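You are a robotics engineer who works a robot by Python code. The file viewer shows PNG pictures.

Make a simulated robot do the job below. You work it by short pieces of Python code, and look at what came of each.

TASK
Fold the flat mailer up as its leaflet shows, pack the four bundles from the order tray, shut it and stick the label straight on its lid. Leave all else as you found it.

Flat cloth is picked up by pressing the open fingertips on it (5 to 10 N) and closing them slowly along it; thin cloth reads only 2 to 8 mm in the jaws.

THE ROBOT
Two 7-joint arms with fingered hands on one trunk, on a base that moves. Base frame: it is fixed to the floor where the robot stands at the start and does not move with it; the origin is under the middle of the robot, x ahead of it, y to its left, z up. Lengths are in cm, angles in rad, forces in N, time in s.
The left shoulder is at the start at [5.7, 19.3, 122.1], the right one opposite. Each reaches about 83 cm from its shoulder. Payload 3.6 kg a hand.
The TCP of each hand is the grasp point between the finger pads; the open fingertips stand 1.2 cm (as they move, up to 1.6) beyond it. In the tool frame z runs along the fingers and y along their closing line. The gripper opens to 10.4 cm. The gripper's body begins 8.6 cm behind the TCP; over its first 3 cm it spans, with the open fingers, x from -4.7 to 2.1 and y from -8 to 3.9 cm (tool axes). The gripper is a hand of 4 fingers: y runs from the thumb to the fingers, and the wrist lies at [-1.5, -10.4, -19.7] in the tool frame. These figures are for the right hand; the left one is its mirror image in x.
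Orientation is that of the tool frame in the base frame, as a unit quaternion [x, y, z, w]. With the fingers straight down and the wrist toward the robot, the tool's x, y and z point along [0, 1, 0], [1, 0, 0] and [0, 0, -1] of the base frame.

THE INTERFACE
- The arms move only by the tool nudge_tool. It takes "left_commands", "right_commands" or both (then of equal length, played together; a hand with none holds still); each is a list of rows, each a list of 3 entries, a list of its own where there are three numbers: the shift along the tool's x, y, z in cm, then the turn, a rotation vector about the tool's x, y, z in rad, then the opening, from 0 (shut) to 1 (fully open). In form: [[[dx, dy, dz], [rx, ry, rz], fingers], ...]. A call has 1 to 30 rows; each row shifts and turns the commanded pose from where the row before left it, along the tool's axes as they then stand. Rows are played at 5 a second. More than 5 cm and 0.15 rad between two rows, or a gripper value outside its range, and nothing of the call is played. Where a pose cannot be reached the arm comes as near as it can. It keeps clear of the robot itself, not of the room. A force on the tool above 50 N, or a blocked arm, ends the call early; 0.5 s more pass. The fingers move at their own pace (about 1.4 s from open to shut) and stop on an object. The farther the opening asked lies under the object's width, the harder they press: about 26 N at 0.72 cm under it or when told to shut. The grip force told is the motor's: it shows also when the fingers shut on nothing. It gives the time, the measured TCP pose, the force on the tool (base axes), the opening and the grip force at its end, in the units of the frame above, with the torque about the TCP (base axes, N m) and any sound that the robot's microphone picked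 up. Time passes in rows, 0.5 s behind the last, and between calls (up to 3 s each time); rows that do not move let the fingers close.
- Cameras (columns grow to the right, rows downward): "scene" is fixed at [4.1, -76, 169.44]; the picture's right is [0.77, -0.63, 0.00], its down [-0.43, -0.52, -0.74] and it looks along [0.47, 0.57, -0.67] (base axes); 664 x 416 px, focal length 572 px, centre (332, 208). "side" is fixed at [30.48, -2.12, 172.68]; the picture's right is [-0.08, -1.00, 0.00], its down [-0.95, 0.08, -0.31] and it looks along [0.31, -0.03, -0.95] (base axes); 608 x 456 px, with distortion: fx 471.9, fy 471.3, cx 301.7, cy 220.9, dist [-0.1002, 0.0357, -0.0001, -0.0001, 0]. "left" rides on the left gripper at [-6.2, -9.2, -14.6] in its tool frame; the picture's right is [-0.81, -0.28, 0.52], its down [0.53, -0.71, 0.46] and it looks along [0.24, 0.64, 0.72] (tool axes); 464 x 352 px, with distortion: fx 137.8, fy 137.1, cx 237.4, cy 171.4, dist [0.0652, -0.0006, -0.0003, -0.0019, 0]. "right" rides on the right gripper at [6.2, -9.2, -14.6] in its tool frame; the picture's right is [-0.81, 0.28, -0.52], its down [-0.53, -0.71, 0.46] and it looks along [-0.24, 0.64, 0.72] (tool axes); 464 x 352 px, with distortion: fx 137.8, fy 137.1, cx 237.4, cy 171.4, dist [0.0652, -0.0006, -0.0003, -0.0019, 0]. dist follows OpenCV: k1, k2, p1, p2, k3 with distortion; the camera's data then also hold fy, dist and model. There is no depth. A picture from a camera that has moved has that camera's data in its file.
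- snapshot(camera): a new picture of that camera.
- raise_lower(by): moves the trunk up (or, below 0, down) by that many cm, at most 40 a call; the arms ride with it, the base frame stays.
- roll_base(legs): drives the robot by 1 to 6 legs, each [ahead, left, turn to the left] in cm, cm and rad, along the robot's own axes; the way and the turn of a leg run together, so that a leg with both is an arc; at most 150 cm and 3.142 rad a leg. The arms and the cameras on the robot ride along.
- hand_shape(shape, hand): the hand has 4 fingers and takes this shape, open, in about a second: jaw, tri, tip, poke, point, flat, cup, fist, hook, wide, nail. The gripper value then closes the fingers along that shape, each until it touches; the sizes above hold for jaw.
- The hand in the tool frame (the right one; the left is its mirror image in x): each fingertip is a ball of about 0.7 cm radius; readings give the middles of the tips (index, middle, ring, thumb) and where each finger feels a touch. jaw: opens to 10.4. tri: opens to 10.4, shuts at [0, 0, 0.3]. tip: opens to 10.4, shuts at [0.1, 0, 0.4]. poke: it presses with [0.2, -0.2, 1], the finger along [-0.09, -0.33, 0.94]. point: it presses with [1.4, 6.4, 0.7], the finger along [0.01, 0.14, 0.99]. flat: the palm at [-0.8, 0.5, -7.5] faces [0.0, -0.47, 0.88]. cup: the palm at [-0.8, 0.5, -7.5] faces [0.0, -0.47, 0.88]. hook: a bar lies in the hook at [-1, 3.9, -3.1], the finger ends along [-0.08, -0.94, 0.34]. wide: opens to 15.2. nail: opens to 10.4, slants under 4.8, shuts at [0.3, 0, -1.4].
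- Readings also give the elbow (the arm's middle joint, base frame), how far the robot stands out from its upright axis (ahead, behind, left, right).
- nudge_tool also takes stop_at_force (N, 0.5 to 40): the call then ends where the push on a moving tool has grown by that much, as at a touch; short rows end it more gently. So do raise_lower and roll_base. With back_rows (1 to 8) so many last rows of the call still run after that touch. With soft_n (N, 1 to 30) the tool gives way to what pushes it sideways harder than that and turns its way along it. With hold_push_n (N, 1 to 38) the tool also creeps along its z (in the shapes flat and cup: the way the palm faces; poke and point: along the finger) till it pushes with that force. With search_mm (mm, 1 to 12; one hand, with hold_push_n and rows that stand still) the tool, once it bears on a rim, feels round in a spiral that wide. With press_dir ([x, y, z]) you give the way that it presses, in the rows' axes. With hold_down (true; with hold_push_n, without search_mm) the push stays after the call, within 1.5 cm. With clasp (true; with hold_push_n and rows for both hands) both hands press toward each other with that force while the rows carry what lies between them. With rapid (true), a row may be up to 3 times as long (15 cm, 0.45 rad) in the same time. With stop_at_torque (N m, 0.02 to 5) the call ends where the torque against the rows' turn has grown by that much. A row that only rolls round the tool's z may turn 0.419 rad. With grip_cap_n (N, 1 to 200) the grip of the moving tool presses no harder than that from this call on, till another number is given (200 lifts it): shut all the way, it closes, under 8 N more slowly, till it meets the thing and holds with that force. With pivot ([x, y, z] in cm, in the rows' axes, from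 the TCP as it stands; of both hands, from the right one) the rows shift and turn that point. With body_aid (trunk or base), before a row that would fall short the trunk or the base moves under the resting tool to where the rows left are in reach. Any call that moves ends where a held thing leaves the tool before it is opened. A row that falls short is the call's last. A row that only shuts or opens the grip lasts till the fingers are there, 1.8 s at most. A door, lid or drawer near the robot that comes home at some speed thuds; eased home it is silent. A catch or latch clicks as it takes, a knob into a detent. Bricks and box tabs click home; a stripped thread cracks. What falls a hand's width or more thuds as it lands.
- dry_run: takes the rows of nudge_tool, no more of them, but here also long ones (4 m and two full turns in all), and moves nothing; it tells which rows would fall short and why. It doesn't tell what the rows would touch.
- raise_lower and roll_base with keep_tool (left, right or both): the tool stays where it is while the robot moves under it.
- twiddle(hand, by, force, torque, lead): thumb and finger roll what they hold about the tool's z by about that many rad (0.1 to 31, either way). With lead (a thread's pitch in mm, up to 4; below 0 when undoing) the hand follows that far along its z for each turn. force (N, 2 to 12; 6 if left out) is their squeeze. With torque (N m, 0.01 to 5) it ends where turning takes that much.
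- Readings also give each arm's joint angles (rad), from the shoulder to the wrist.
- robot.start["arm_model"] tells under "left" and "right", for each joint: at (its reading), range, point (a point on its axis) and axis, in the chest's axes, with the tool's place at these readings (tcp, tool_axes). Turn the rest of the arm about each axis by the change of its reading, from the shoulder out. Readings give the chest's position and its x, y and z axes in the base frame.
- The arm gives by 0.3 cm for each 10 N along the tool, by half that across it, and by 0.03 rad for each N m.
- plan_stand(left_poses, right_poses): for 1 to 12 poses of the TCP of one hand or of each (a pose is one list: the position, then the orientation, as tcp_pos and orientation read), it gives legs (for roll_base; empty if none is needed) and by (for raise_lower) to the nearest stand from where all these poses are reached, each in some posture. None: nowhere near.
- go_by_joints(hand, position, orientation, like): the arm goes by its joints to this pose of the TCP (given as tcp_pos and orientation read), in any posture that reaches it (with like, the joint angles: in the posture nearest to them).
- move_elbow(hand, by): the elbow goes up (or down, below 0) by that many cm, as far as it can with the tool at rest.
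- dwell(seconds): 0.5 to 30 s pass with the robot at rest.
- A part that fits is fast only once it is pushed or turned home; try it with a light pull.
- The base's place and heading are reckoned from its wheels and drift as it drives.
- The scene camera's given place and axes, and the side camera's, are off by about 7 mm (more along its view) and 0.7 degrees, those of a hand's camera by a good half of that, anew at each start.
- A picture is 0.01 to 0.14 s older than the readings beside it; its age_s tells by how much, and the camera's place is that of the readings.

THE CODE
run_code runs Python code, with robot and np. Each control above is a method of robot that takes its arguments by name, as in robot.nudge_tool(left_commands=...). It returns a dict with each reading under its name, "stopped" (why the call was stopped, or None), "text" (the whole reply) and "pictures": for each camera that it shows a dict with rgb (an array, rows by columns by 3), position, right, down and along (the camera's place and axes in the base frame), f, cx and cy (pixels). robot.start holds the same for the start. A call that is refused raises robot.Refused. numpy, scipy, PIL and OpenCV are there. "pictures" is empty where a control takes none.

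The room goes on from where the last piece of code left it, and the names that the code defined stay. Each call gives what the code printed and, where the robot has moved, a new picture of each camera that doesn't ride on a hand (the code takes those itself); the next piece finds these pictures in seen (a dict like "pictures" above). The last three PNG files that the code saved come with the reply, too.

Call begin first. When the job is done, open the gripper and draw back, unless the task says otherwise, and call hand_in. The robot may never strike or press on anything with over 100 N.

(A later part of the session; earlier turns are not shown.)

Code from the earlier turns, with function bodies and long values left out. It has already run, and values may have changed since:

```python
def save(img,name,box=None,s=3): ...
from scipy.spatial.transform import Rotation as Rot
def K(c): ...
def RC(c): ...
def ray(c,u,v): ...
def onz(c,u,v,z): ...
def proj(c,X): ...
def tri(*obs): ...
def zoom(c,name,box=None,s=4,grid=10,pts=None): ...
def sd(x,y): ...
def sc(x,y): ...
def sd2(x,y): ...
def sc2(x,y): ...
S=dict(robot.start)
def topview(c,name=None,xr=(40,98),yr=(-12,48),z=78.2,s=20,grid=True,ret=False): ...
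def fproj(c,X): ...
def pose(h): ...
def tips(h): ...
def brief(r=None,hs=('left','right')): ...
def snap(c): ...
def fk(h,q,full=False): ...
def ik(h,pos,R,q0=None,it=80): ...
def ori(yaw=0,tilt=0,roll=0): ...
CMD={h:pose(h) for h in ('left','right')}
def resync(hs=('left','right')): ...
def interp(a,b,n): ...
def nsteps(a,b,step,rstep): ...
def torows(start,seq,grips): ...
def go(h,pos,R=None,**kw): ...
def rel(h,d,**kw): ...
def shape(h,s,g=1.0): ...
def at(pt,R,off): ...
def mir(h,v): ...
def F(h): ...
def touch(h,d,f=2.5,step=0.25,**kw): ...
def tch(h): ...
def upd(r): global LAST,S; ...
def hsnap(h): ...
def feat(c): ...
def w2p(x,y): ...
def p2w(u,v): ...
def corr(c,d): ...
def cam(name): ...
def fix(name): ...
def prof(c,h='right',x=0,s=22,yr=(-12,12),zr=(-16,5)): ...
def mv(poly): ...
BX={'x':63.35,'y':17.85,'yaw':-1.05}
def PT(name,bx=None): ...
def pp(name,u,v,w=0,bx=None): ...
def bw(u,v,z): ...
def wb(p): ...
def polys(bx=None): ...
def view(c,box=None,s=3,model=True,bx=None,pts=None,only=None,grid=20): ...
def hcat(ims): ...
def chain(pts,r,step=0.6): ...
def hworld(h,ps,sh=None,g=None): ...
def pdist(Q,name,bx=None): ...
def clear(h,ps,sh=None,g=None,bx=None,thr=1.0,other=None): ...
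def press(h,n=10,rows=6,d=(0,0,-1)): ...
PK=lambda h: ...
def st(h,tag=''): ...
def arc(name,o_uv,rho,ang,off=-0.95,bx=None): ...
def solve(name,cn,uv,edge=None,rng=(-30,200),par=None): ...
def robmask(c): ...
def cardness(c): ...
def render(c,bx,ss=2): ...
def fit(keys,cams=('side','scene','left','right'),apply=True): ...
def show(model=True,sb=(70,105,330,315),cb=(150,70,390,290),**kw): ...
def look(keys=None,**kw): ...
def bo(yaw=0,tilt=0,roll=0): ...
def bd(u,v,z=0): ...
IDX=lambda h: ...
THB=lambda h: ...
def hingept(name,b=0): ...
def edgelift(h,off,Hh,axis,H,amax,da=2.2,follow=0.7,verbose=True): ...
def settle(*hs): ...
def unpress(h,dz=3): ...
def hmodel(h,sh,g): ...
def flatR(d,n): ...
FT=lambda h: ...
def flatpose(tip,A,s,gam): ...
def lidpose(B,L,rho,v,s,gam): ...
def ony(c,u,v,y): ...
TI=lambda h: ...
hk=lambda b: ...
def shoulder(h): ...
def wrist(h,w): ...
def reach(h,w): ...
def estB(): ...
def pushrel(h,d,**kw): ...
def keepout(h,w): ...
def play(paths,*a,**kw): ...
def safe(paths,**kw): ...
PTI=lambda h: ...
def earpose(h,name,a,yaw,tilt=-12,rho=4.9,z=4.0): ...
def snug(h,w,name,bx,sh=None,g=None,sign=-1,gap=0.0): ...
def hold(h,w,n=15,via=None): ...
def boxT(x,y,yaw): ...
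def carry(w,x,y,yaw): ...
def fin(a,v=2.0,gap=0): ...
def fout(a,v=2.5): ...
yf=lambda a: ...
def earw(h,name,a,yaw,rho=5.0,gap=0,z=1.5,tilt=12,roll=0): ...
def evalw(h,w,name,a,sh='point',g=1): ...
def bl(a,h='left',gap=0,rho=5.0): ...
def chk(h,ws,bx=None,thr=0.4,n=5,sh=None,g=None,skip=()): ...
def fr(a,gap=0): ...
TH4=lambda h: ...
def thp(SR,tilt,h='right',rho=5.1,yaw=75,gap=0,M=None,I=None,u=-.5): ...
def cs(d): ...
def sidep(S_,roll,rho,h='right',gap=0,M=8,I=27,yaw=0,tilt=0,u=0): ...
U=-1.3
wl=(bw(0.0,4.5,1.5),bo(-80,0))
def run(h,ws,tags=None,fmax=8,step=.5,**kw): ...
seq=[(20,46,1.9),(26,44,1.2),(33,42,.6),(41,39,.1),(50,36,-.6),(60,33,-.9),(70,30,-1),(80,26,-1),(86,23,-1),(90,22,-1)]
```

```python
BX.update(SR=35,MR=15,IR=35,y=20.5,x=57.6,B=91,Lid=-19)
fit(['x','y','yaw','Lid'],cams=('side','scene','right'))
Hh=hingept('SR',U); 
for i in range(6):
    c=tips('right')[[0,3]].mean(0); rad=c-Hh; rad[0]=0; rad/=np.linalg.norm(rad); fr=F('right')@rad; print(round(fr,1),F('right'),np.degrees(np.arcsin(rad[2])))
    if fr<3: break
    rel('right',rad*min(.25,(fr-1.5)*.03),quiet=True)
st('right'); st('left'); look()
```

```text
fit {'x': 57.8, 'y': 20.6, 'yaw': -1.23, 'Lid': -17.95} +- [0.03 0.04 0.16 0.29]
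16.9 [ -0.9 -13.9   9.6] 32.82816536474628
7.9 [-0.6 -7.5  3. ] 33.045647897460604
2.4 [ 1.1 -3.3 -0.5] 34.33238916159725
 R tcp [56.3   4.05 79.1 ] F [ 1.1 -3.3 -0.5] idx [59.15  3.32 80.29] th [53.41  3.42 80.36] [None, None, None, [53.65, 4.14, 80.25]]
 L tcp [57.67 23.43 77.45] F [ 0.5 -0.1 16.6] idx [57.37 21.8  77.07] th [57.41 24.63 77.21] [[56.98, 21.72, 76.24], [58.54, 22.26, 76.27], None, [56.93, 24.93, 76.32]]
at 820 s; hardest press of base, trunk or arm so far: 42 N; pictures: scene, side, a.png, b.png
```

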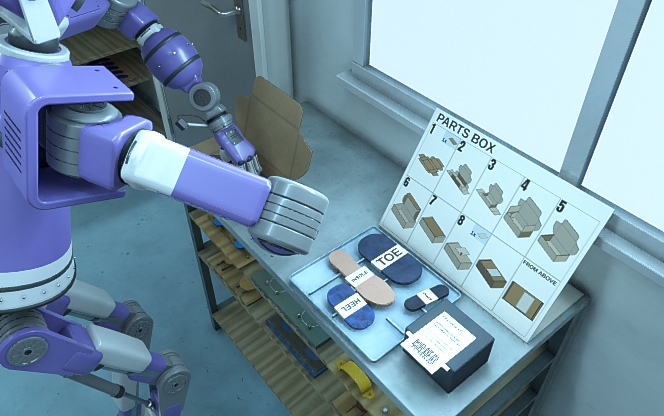

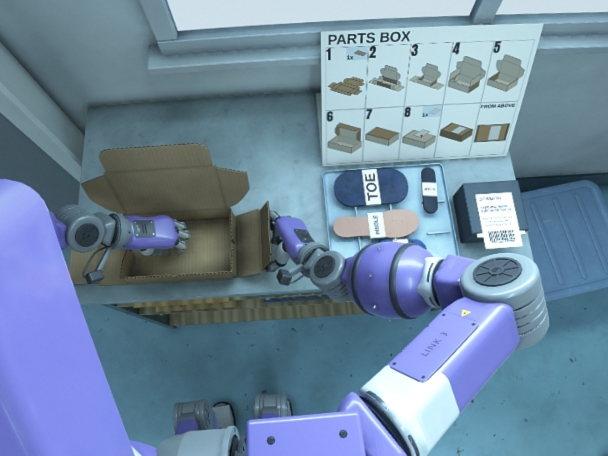

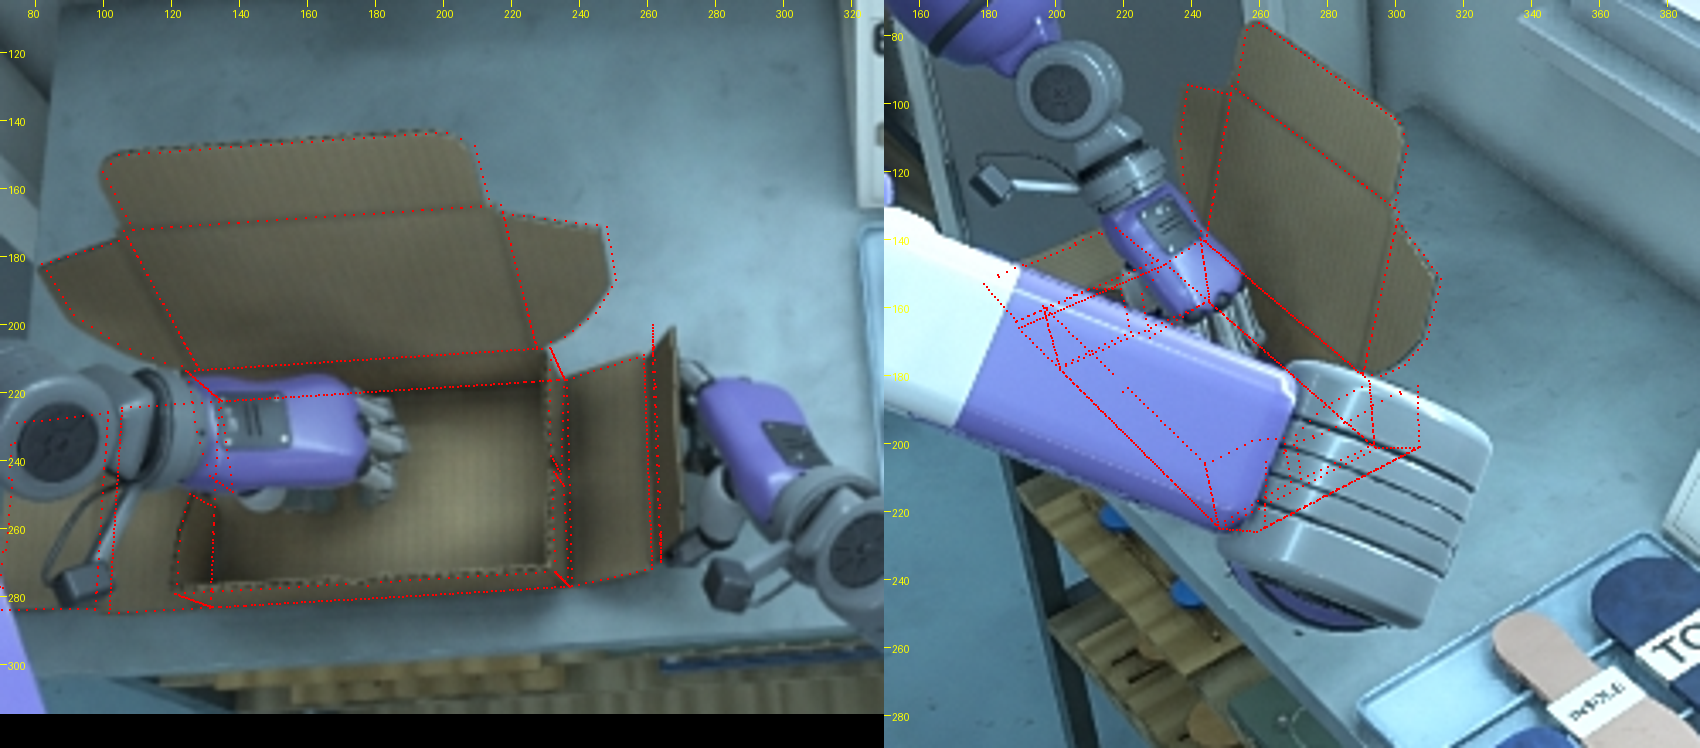

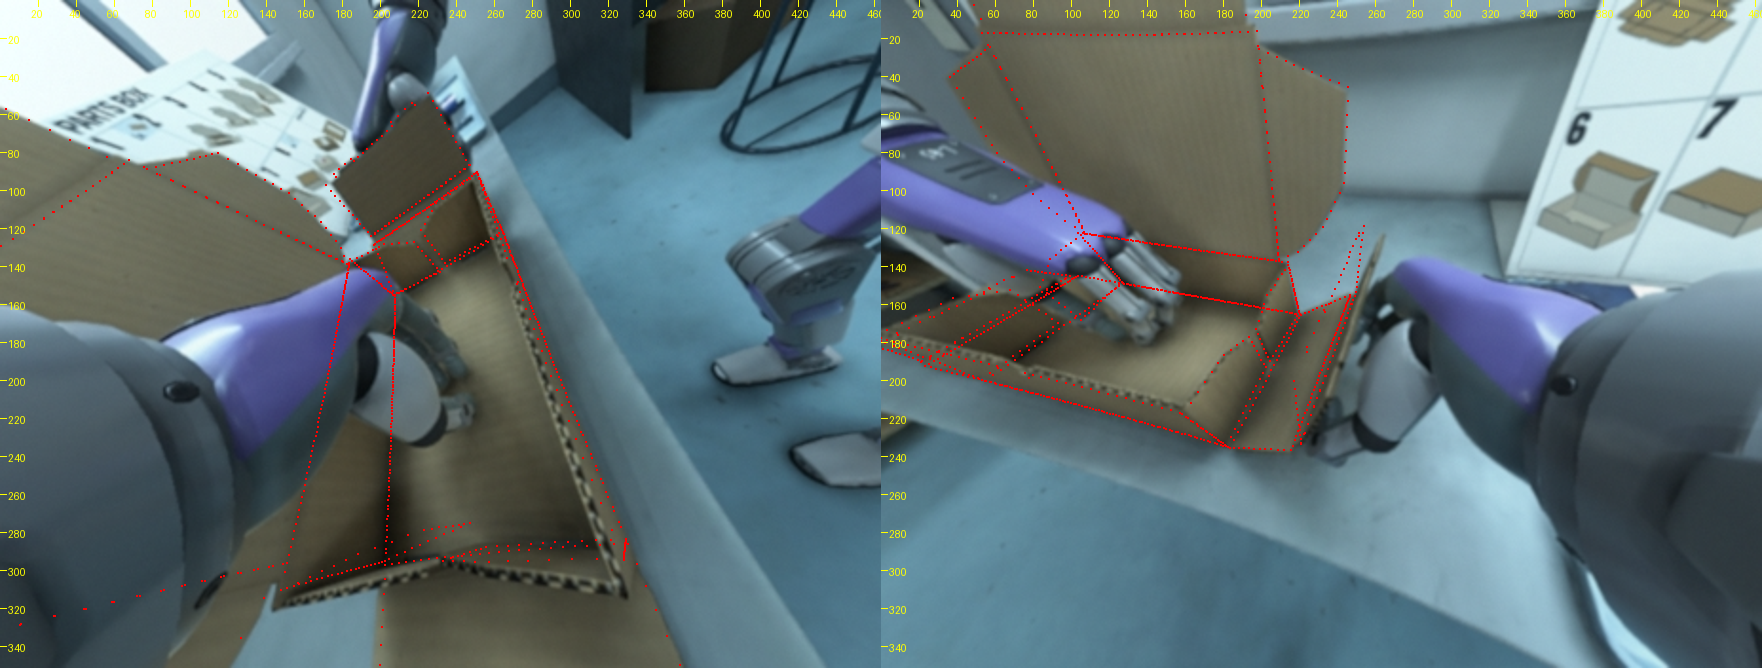

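```python
def swing(h,off,Hh,axis,amax,H=2,da=4,follow=.25,ftmax=6,gain=.03,ref=None):
    for i in range(40):
        p,R=CMD[h]; c=p+R.apply(off); cm=pose(h)[0]+pose(h)[1].apply(off)
        rad=cm-Hh; rad-=axis*(rad@axis); rho=np.linalg.norm(rad); rad/=rho; tan=np.cross(axis,rad)
        r0=np.cross([0,0,1],axis) if ref is None else ref
        ang=np.degrees(np.arctan2(rad@np.cross(axis,r0),rad@r0)); fr=F(h)@rad; ft=-F(h)@tan
        print('ang %.1f rho %.2f Fr %.1f Ft %.1f'%(ang,rho,fr,ft),tch(h))
        if ang>amax or ft>ftmax or fr>12: return ang
        Q=Rot.from_rotvec(axis*np.radians(da)); c2=Hh+Q.apply(c-Hh)-rad*np.clip((H-fr)*gain,-.2,.1)
        r=play({h:[at(c2,Rot.from_rotvec(axis*np.radians(da*follow))*R,off)]},step=.3,quiet=True)
        if r.get('bad'): print('BAD',r['stopped']); return ang
swing('right',np.array([.12,0,-1.47]),Hh,bd(-1,0),84,H=1.5,da=4,follow=.2)
BX.update(SR=85,MR=10,IR=30); look()
```

```text
ang 34.2 rho 7.49 Fr 2.4 Ft 2.3 [None, None, None, [53.65, 4.14, 80.25]]
ang 35.8 rho 7.60 Fr 0.9 Ft 0.9 [[58.97, 3.88, 80.73], None, None, [53.24, 4.19, 80.79]]
ang 40.2 rho 7.55 Fr 0.3 Ft 1.5 [[59.1, 4.33, 81.02], None, None, [53.41, 4.42, 81.2]]
ang 44.1 rho 7.56 Fr 1.7 Ft 1.8 [[59.05, 4.68, 81.4], None, None, [53.55, 4.87, 81.47]]
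ang 49.0 rho 7.53 Fr -1.2 Ft 1.6 [None, None, None, [53.79, 5.51, 81.85]]
ang 52.6 rho 7.57 Fr -1.1 Ft 1.2 [None, None, None, [53.97, 5.8, 81.99]]
ang 56.1 rho 7.54 Fr 1.0 Ft 0.2 [None, None, None, [53.76, 6.26, 82.36]]
ang 60.4 rho 7.34 Fr -0.6 Ft 0.9 [None, None, None, [53.94, 6.88, 82.39]]
ang 64.5 rho 7.49 Fr 0.5 Ft 1.1 [None, None, None, [53.92, 7.21, 82.81]]
ang 67.7 rho 7.45 Fr 6.3 Ft 0.8 [[58.98, 7.43, 82.79], None, None, [53.86, 7.42, 82.87]]
ang 70.3 rho 7.28 Fr 6.9 Ft 1.0 [[59.07, 7.74, 82.71], None, None, [53.93, 7.89, 82.66]]
ang 71.9 rho 7.41 Fr 8.3 Ft 1.0 [[58.72, 7.89, 82.76], None, None, [53.81, 7.97, 82.89]]
  ! off right 1.14 0.049
BAD None
at 829 s; hardest press of base, trunk or arm so far: 42 N; pictures: scene, side, a.png, b.png
```

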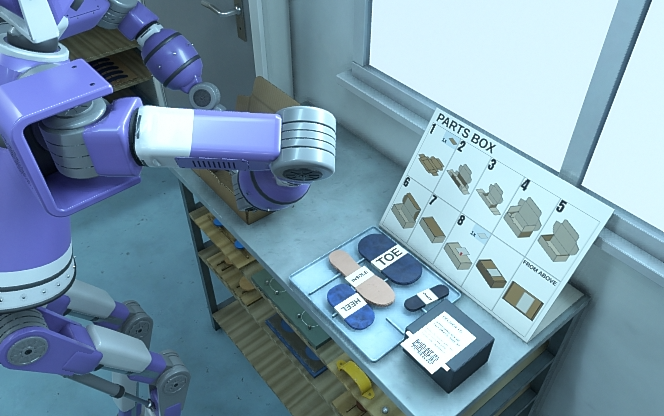

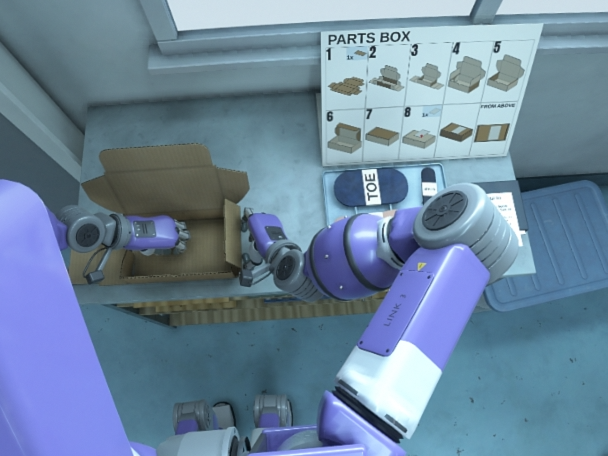

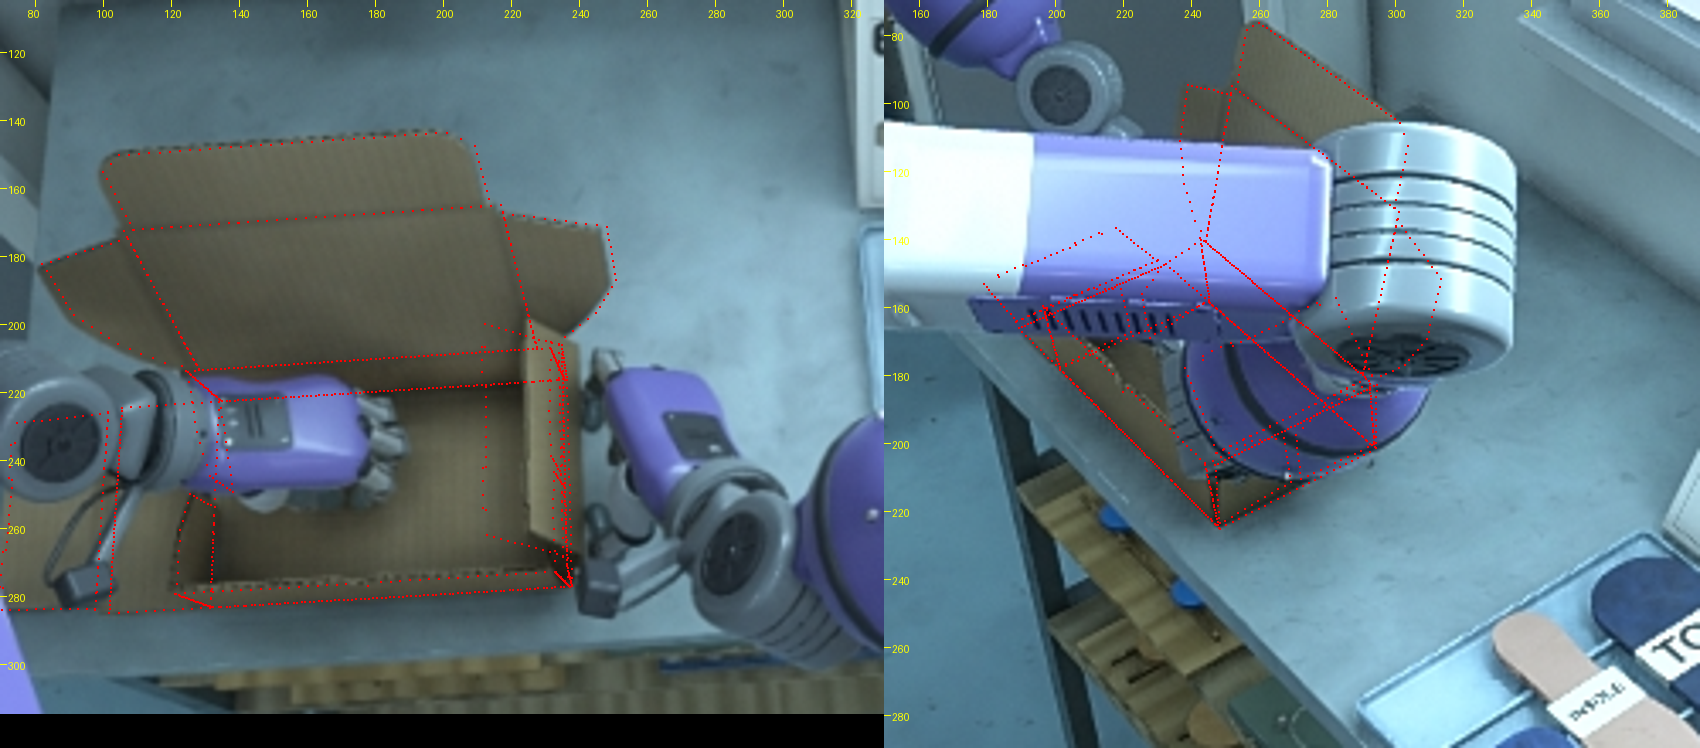

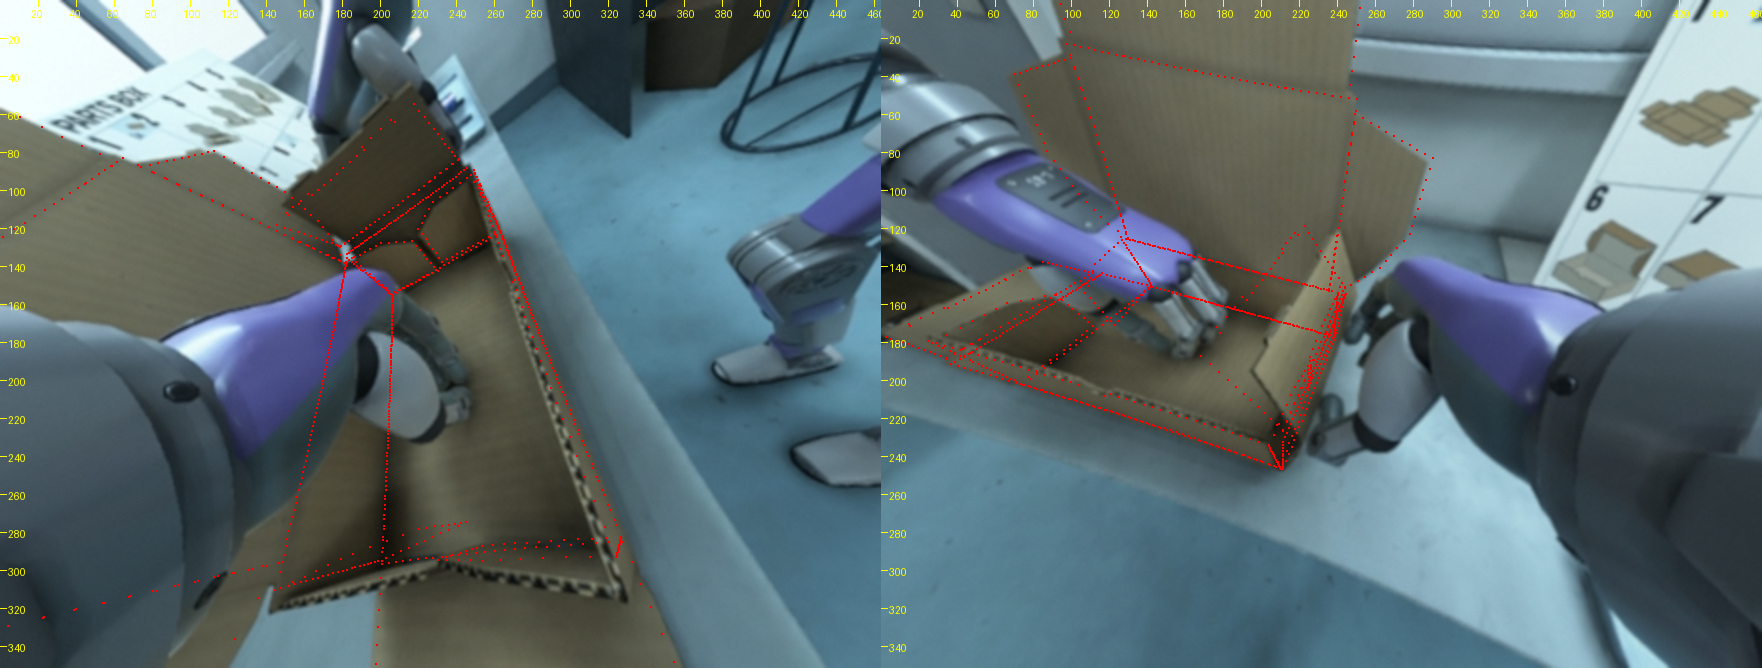

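```python
brief(hs=['right']); print(S['right_elbow'],[l for l in LAST['text'].split('\n') if 'short' in l or 'allow' in l])
p,R=CMD['right']
ws=[(p+[0,-2,.3],Rot.from_euler('z',5,degrees=True)*R),(p+[0,-6,1],Rot.from_euler('z',20,degrees=True)*R),(bw(-1,-24,10),bo(65,15))]
print(chk('right',ws,bx=dict(BX,SR=50,MR=5,IR=25),sh='nail',g=.4,thr=.6))
safe({'right':ws},step=1.5); shape('right','jaw'); brief(hs=['right']); print(S['right_elbow'])
BX.update(SR=50,MR=5,IR=25); look()
```

```text
R [56.22  7.78 81.85] F [ 0.9 -4.1  6.4] T [0.08 0.21 0.04] w 4.22 g 0.0 q [ 2.    0.73 -2.55  2.1   2.87  0.73 -0.4 ]
[44.48, -22.12, 119.91] ['right hand out of reach, approached as far as the arm can: row 1 (row 1: joint 3, 5 at its end (1 is at the shoulder); short by 0.5 cm and 0.017 rad)', "right joints allow a turn about the tool's z of: [0.0, -0.524]"]
{'IR-palm': (0.2, 0), 'IR-mid': (-1.0, 0), 'IR-thumb': (-1.4, 0), 'IR-index': (-1.0, 1)}
R [56.34 -3.19 85.73] F [-0.3  0.   0. ] T [ 0.01  0.01 -0.02] w 9.45 g 0.1 q [ 1.62  1.29 -1.8   1.9   2.28 -0.37 -1.26]
[30.42, -31.6, 116.66]
at 833 s; hardest press of base, trunk or arm so far: 42 N; pictures: scene, side, a.png, b.png
```

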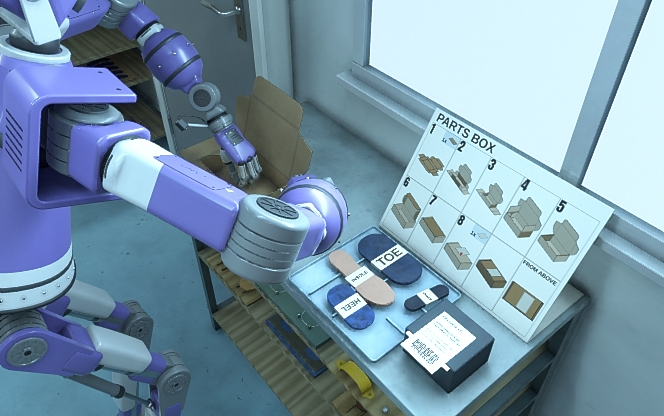

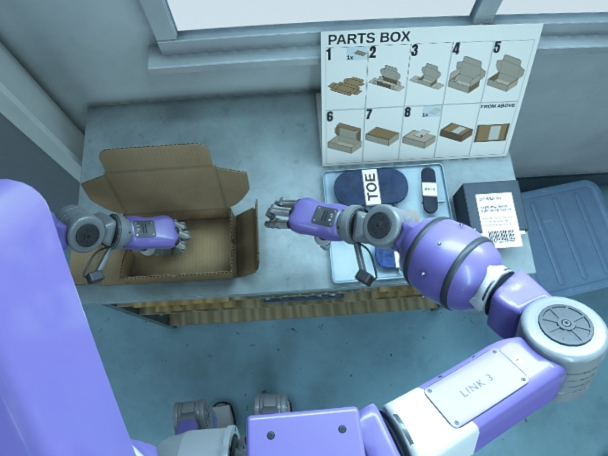

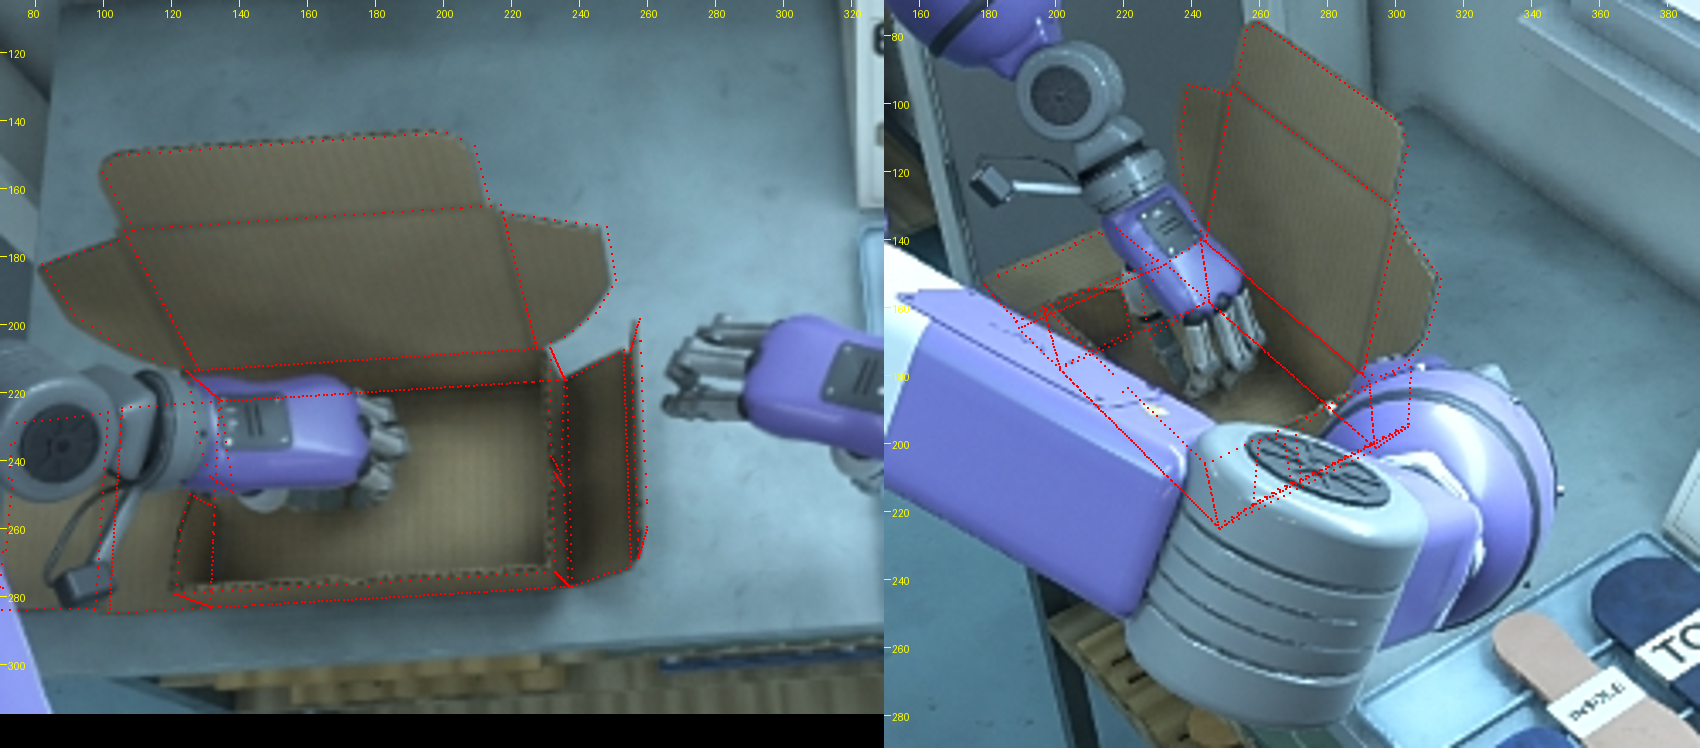

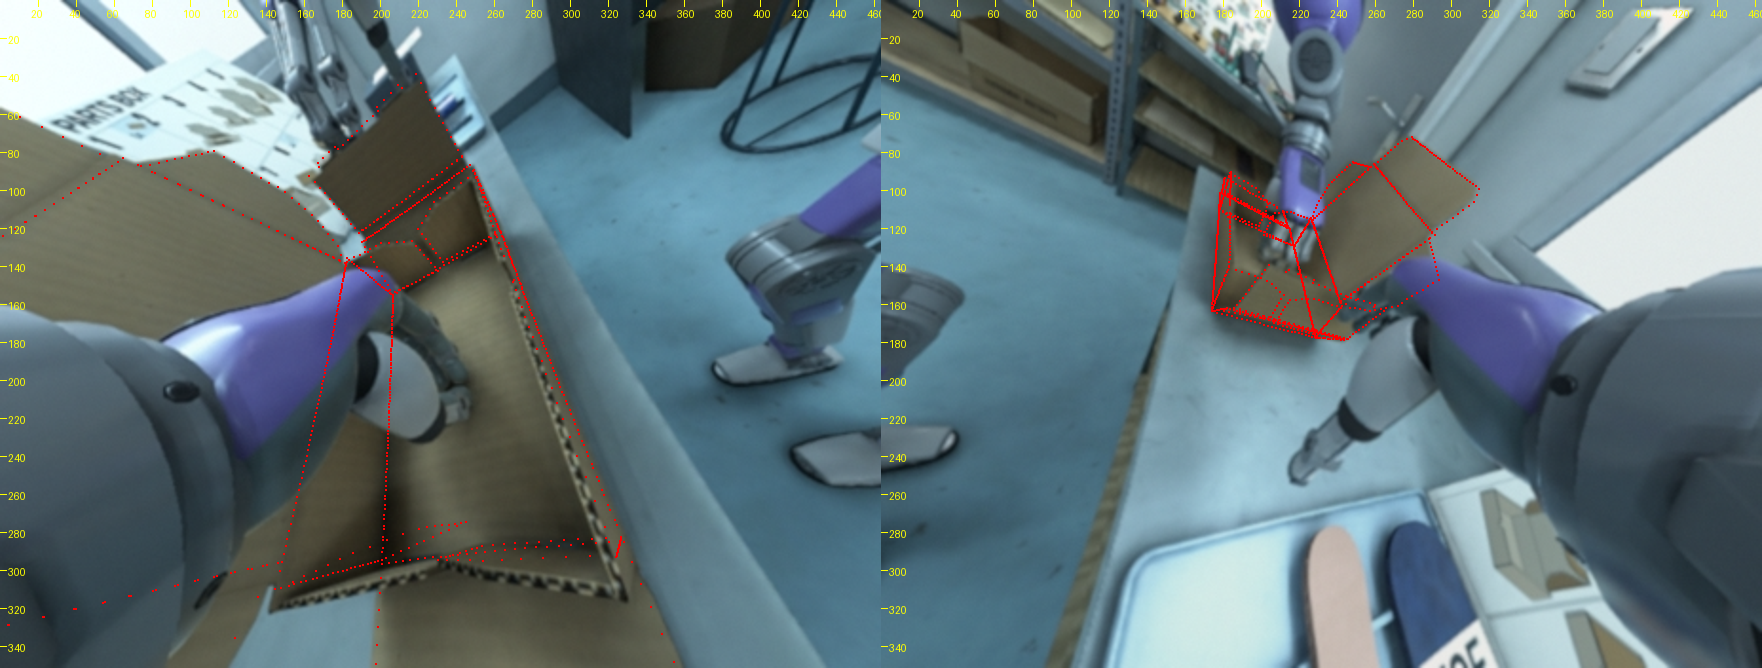

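```python
BX.update(SR=51,MR=6,IR=26)
def rollw(S_,dl,h='right',rho=4.2,zt=3.0,tilt=None,g=None,gap=0,u=-0.8,yaw=90):
    s=1 if h=='right' else -1; k='R' if s>0 else 'L'
    e=max(0,10*(1-(dl-30)/70)); b=dict(BX); b['S'+k]=S_; b['M'+k]=dl/2-e; b['I'+k]=dl/2+e
    f=pp('I'+k,u,-s*(18.4+rho),-0.85-gap,b); t=pp('S'+k,u,-s*(11.15+zt),-0.85,b)
    d=f-t; inn=bd(0,s)
    if tilt is None: tilt=np.degrees(np.arctan2(d[2],d@inn))
    if g is None:
        g=float(np.clip((np.linalg.norm(d)-1.4)/10.4,0,1))
    R=bo(yaw*s,tilt); return at(f,R,[0,.7+5.2*g,.37]),g,b,tilt
plan=[(51,32,dict(tilt=42,g=.62,gap=1.0)),(51,32,dict(tilt=42,g=.62)),(60,42,dict(tilt=44,g=.62)),(69,53,dict(tilt=46,g=.62)),(78,66,dict(tilt=47,g=.62)),(85,78,{}),(88,90,{}),(89,102,{}),(89,114,{}),(89,126,{}),(89,138,{}),(89,150,{}),(89.5,160,{}),(90,170,dict(zt=2.7)),(90,180,dict(zt=2.4))]
for S_,dl,k in plan:
    w,g,b,t=rollw(S_,dl,**k); print(S_,dl,'tilt %.0f g %.2f'%(t,g),wb(w[0]),reach('right',w),keepout('right',w),cs(clear('right',w,'jaw',g,b,thr=.7,other=True)))
print(play({'right':[rollw(S_,dl,**k)[0] for S_,dl,k in plan]},dry=True,grip=.5))
```

```text
51 32 tilt 42 g 0.62 [ -0.8  -21.14   7.43] 52.1 [] {'HH mid/index': 15.8}
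51 32 tilt 42 g 0.62 [ -0.8  -20.15   7.56] 51.7 [] {'IR-mid': -0.2, 'IR-index': -0.2, 'HH mid/index': 14.8}
60 42 tilt 44 g 0.62 [ -0.8  -17.63   8.33] 50.9 [] {'IR-mid': 0.0, 'IR-index': 0.0, 'HH mid/index': 12.4}
69 53 tilt 46 g 0.62 [ -0.8  -14.93   8.42] 50.6 [] {'IR-mid': -0.0, 'IR-index': -0.0, 'HH mid/palm': 9.9}
78 66 tilt 47 g 0.62 [ -0.8  -12.27   7.76] 50.7 [] {'IR-mid': -0.0, 'IR-index': -0.0, 'HH mid/palm': 7.2}
85 78 tilt 52 g 0.62 [ -0.8  -10.16   6.4 ] 52.7 [] {'FR-thumb': 0.7, 'SR-thumb': 0.1, 'IR-mid': -0.0, 'IR-index': -0.0, 'HH mid/index': 5.3}
88 90 tilt 43 g 0.58 [-0.8  -9.61  5.91] 50.3 [] {'FR-thumb': 0.5, 'SR-thumb': 0.1, 'IR-mid': -0.0, 'IR-index': -0.0, 'HH mid/index': 4.4}
89 102 tilt 35 g 0.54 [-0.8  -9.38  5.43] 48.6 [] {'FR-thumb': 0.4, 'SR-thumb': 0.1, 'IR-mid': -0.0, 'IR-index': -0.0, 'HH mid/index': 3.7}
89 114 tilt 28 g 0.49 [-0.8  -9.36  4.97] 47.4 [] {'FR-thumb': 0.4, 'SR-thumb': 0.1, 'IR-mid': -0.0, 'IR-index': -0.0, 'HH mid/index': 3.3}
89 126 tilt 21 g 0.43 [-0.8  -9.43  4.52] 46.3 [] {'FR-thumb': 0.4, 'SR-thumb': 0.1, 'IR-mid': -0.0, 'IR-index': -0.0, 'HH mid/index': 3.2}
89 138 tilt 13 g 0.37 [-0.8  -9.58  4.1 ] 45.3 [] {'FR-thumb': 0.4, 'SR-thumb': 0.1, 'IR-mid': -0.0, 'IR-index': -0.0, 'HH mid/index': 3.3}
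89 150 tilt 6 g 0.30 [-0.8  -9.81  3.73] 44.6 [] {'FR-thumb': 0.4, 'SR-thumb': 0.1, 'MR-thumb': 0.6, 'IR-mid': -0.0, 'IR-index': -0.0, 'HH mid/index': 3.3}
89.5 160 tilt -2 g 0.25 [ -0.8  -10.03   3.45] 44.1 [] {'FR-thumb': 0.3, 'SR-thumb': 0.0, 'MR-thumb': 0.3, 'IR-mid': -0.0, 'IR-index': -0.0, 'HH mid/index': 3.2}
90 170 tilt -4 g 0.18 [ -0.8  -10.31   3.09] 44.2 [] {'FR-thumb': 0.3, 'SR-thumb': 0.0, 'MR-thumb': 0.3, 'IR-mid': -0.0, 'IR-index': -0.0, 'HH mid/index': 3.6}
90 180 tilt -5 g 0.12 [ -0.8  -10.66   2.79] 44.2 [] {'FR-thumb': 0.3, 'FR-index': 0.7, 'BR-mid': 0.4, 'SR-thumb': 0.0, 'MR-thumb': 0.3, 'IR-mid': 0.0, 'IR-index': 0.0, 'HH mid/palm': 4.0}
every row is in reach
right fingertips at the last pose, as now bent (base frame): [[56.2, 15.9, 77.7], [57.9, 15.9, 77.6], [59.6, 15.9, 77.9], [56.6, 4.1, 79.0]]
at 833 s; hardest press of base, trunk or arm so far: 42 N; pictures: scene, side
```

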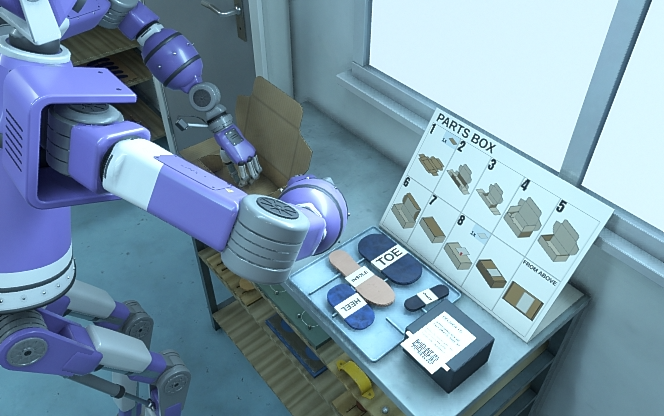

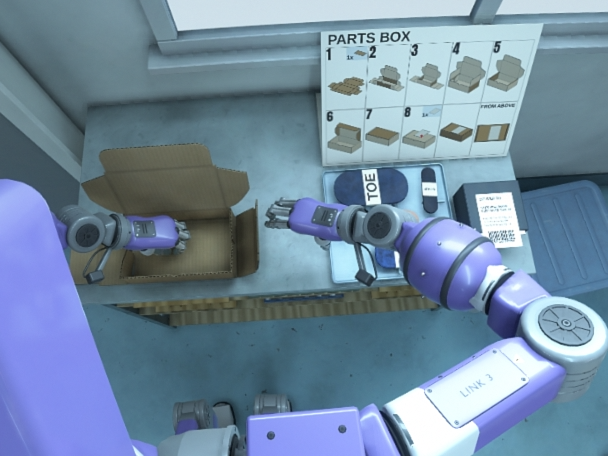

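```python
unpress('left',2.2); settle('left')
wl=(bw(0.0,5.2,1.5),bo(-80,0)); print(cs(clear('left',wl,thr=1.2)))
safe({'left':[(wl[0]+[0,0,1.2],wl[1])]},step=1); settle('left'); go('left',*wl,quiet=True); press('left',18,10); st('left')
def snd(r): return [l for l in r['text'].split('\n') if any(x in l for x in ('sound','click','hear','thud','crack','stopped','out of reach'))]
def rollrun(h,pl,fmax=9):
    for S_,dl,k in pl:
        w,g,b,t=rollw(S_,dl,h,**k); r=play({h:[w]},grip=g,step=.5,rstep=.06,quiet=True)
        print(S_,dl,'F',F(h),'w %.2f/%.2f'%(S[h+'_gripper_width'],g*10.4),'g',S[h+'_grasp_force'],[None if a is None else np.round(wb(a),1).tolist() for a in (tch(h) or [])],snd(r))
        BX.update(b)
        if r.get('bad') or np.linalg.norm(F(h))>fmax: print('halt'); return False
    return True
w,g,b,t=rollw(51,32,tilt=42,g=.62,gap=2.5)
safe({'right':[w]},grip=g,step=2); settle('right')
rollrun('right',plan[:7]); look()
```

```text
{'base-mid': 0.1, 'base-thumb': 0.3, 'base-index': 0.1, 'table-mid': 0.4, 'table-thumb': 0.6, 'table-index': 0.4}
 L tcp [58.15 25.69 77.53] F [-1.6  3.4 19.4] idx [57.74 24.19 77.08] th [57.77 27.25 77.18] [[57.4, 24.07, 76.31], None, None, [57.43, 27.51, 76.32]]
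51 32 F [-0.1  0.3  0.1] w 6.42/6.45 g 0.1 [] []
51 32 F [-0.8  0.2 -0.6] w 6.42/6.45 g 0.1 [] []
60 42 F [ 0.  -0.6 -0.5] w 6.42/6.45 g 0.1 [[-1.7, -13.8, 10.5], None, None, None] []
69 53 F [ 0.  -0.5  0.2] w 6.42/6.45 g 0.1 [[-1.8, -11.1, 10.8], None, None, None] []
78 66 F [-0.3  0.4  1.3] w 6.46/6.45 g 0.0 [None, [0.2, -8.6, 9.7], None, None] []
85 78 F [ 0.  -1.8  1.7] w 6.43/6.45 g 0.1 [None, [0.5, -6.9, 8.6], None, None] []
88 90 F [0.1 0.  2.2] w 6.02/6.06 g 0.1 [None, [0.5, -6.1, 7.7], None, None] []
at 850 s; hardest press of base, trunk or arm so far: 42 N; pictures: scene, side, a.png, b.png
```

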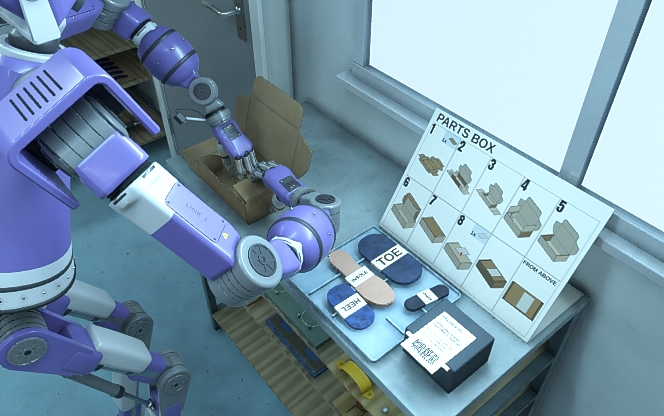

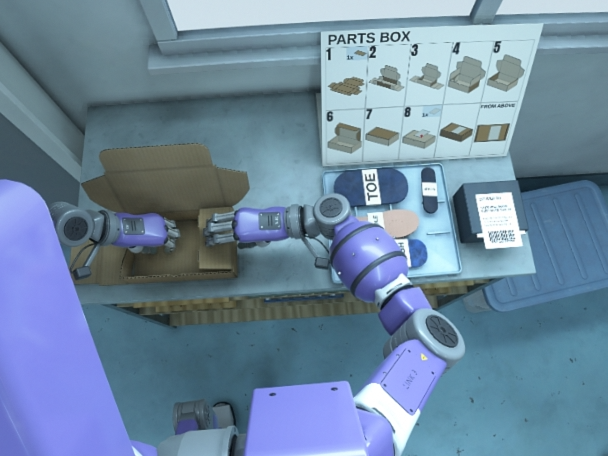

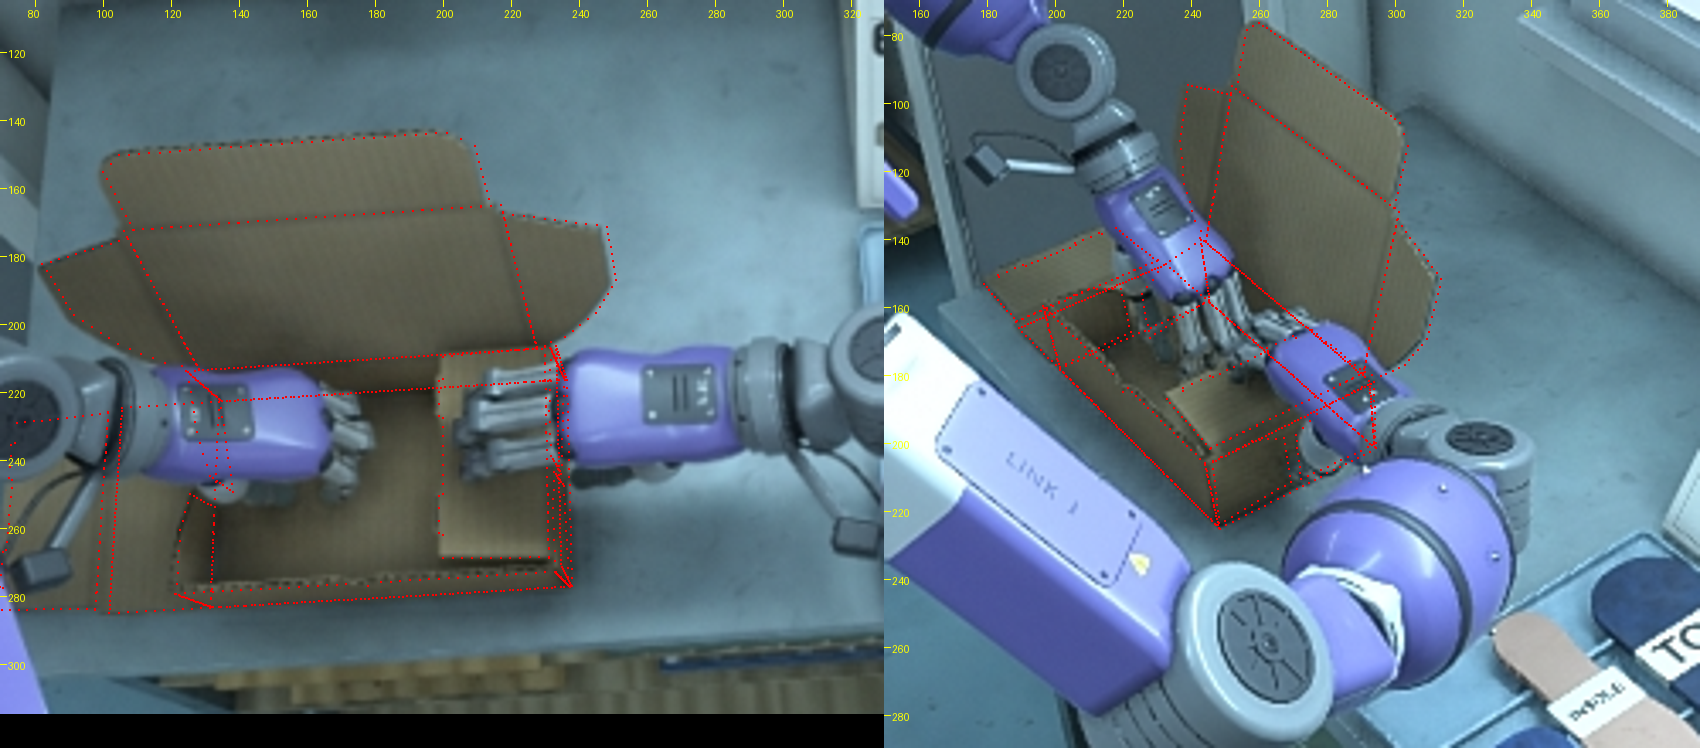

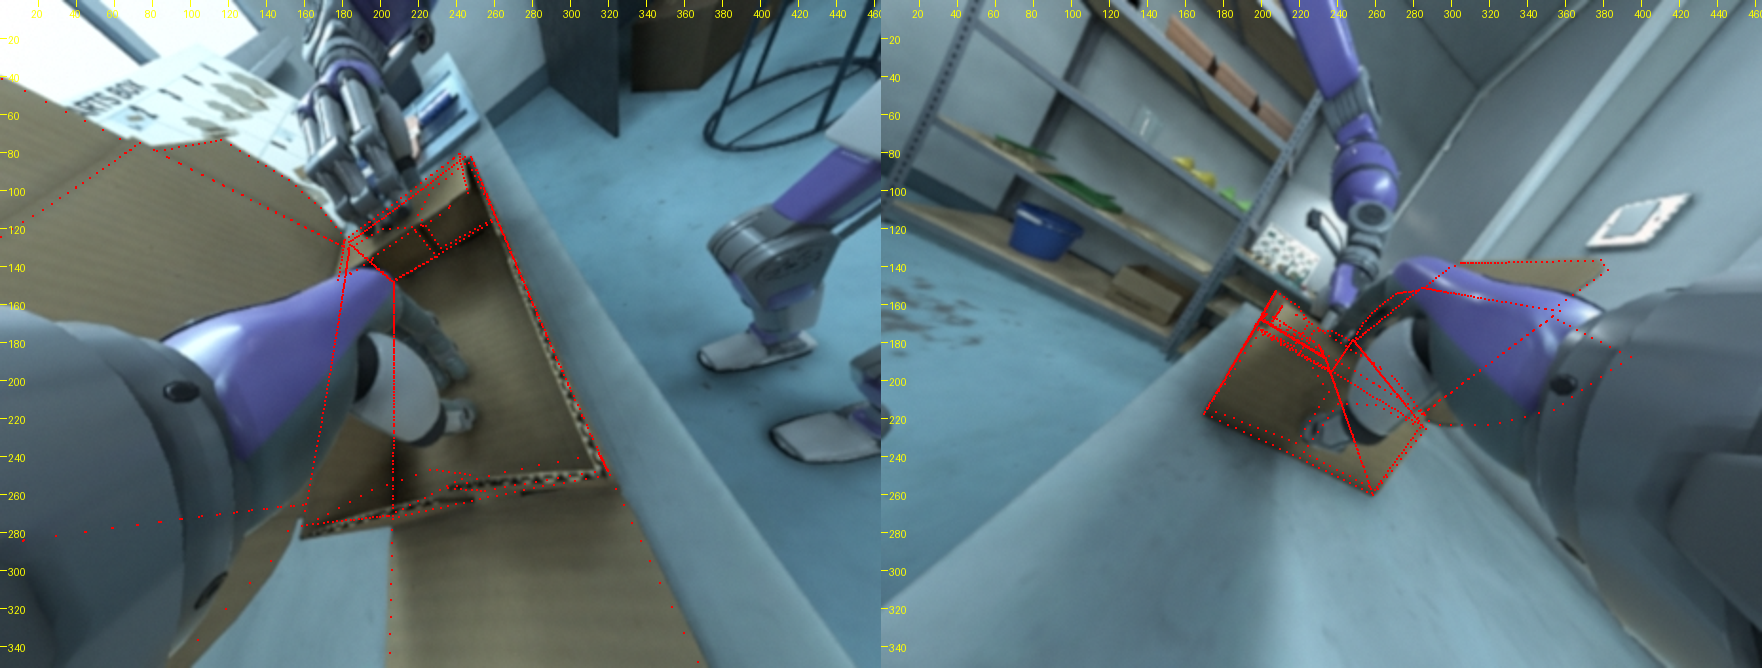

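```python
rollrun('right',plan[7:13]); look()
```

```text
89 102 F [-0.1 -0.2  1.5] w 5.66/5.60 g 0.2 [[-1.3, -6.3, 6.7], [0.5, -6.0, 6.5], None, None] []
89 114 F [-1.2  0.9  1.3] w 5.09/5.08 g 0.1 [[-1.4, -6.5, 5.7], [0.6, -6.3, 5.7], None, None] []
89 126 F [-0.2 -0.3  2.4] w 4.59/4.49 g 0.0 [[-1.3, -6.8, 4.8], [0.4, -6.7, 4.8], None, None] []
89 138 F [-0.5 -0.4  2. ] w 3.49/3.85 g 1.3 [[-1.4, -7.4, 4.0], [0.3, -7.5, 4.0], None, [-0.9, -11.1, 3.4]] []
89 150 F [ 1.  -2.4  1.9] w 2.95/3.17 g 4.3 [[-1.4, -8.1, 3.3], [0.2, -8.1, 3.4], None, [-0.9, -11.1, 3.4]] []
89.5 160 F [-1.3  0.6  1.7] w 2.42/2.57 g 2.2 [[-1.4, -8.7, 2.9], [0.3, -8.7, 3.0], None, [-0.9, -11.0, 3.5]] []
at 857 s; hardest press of base, trunk or arm so far: 42 N; pictures: scene, side, a.png, b.png
```

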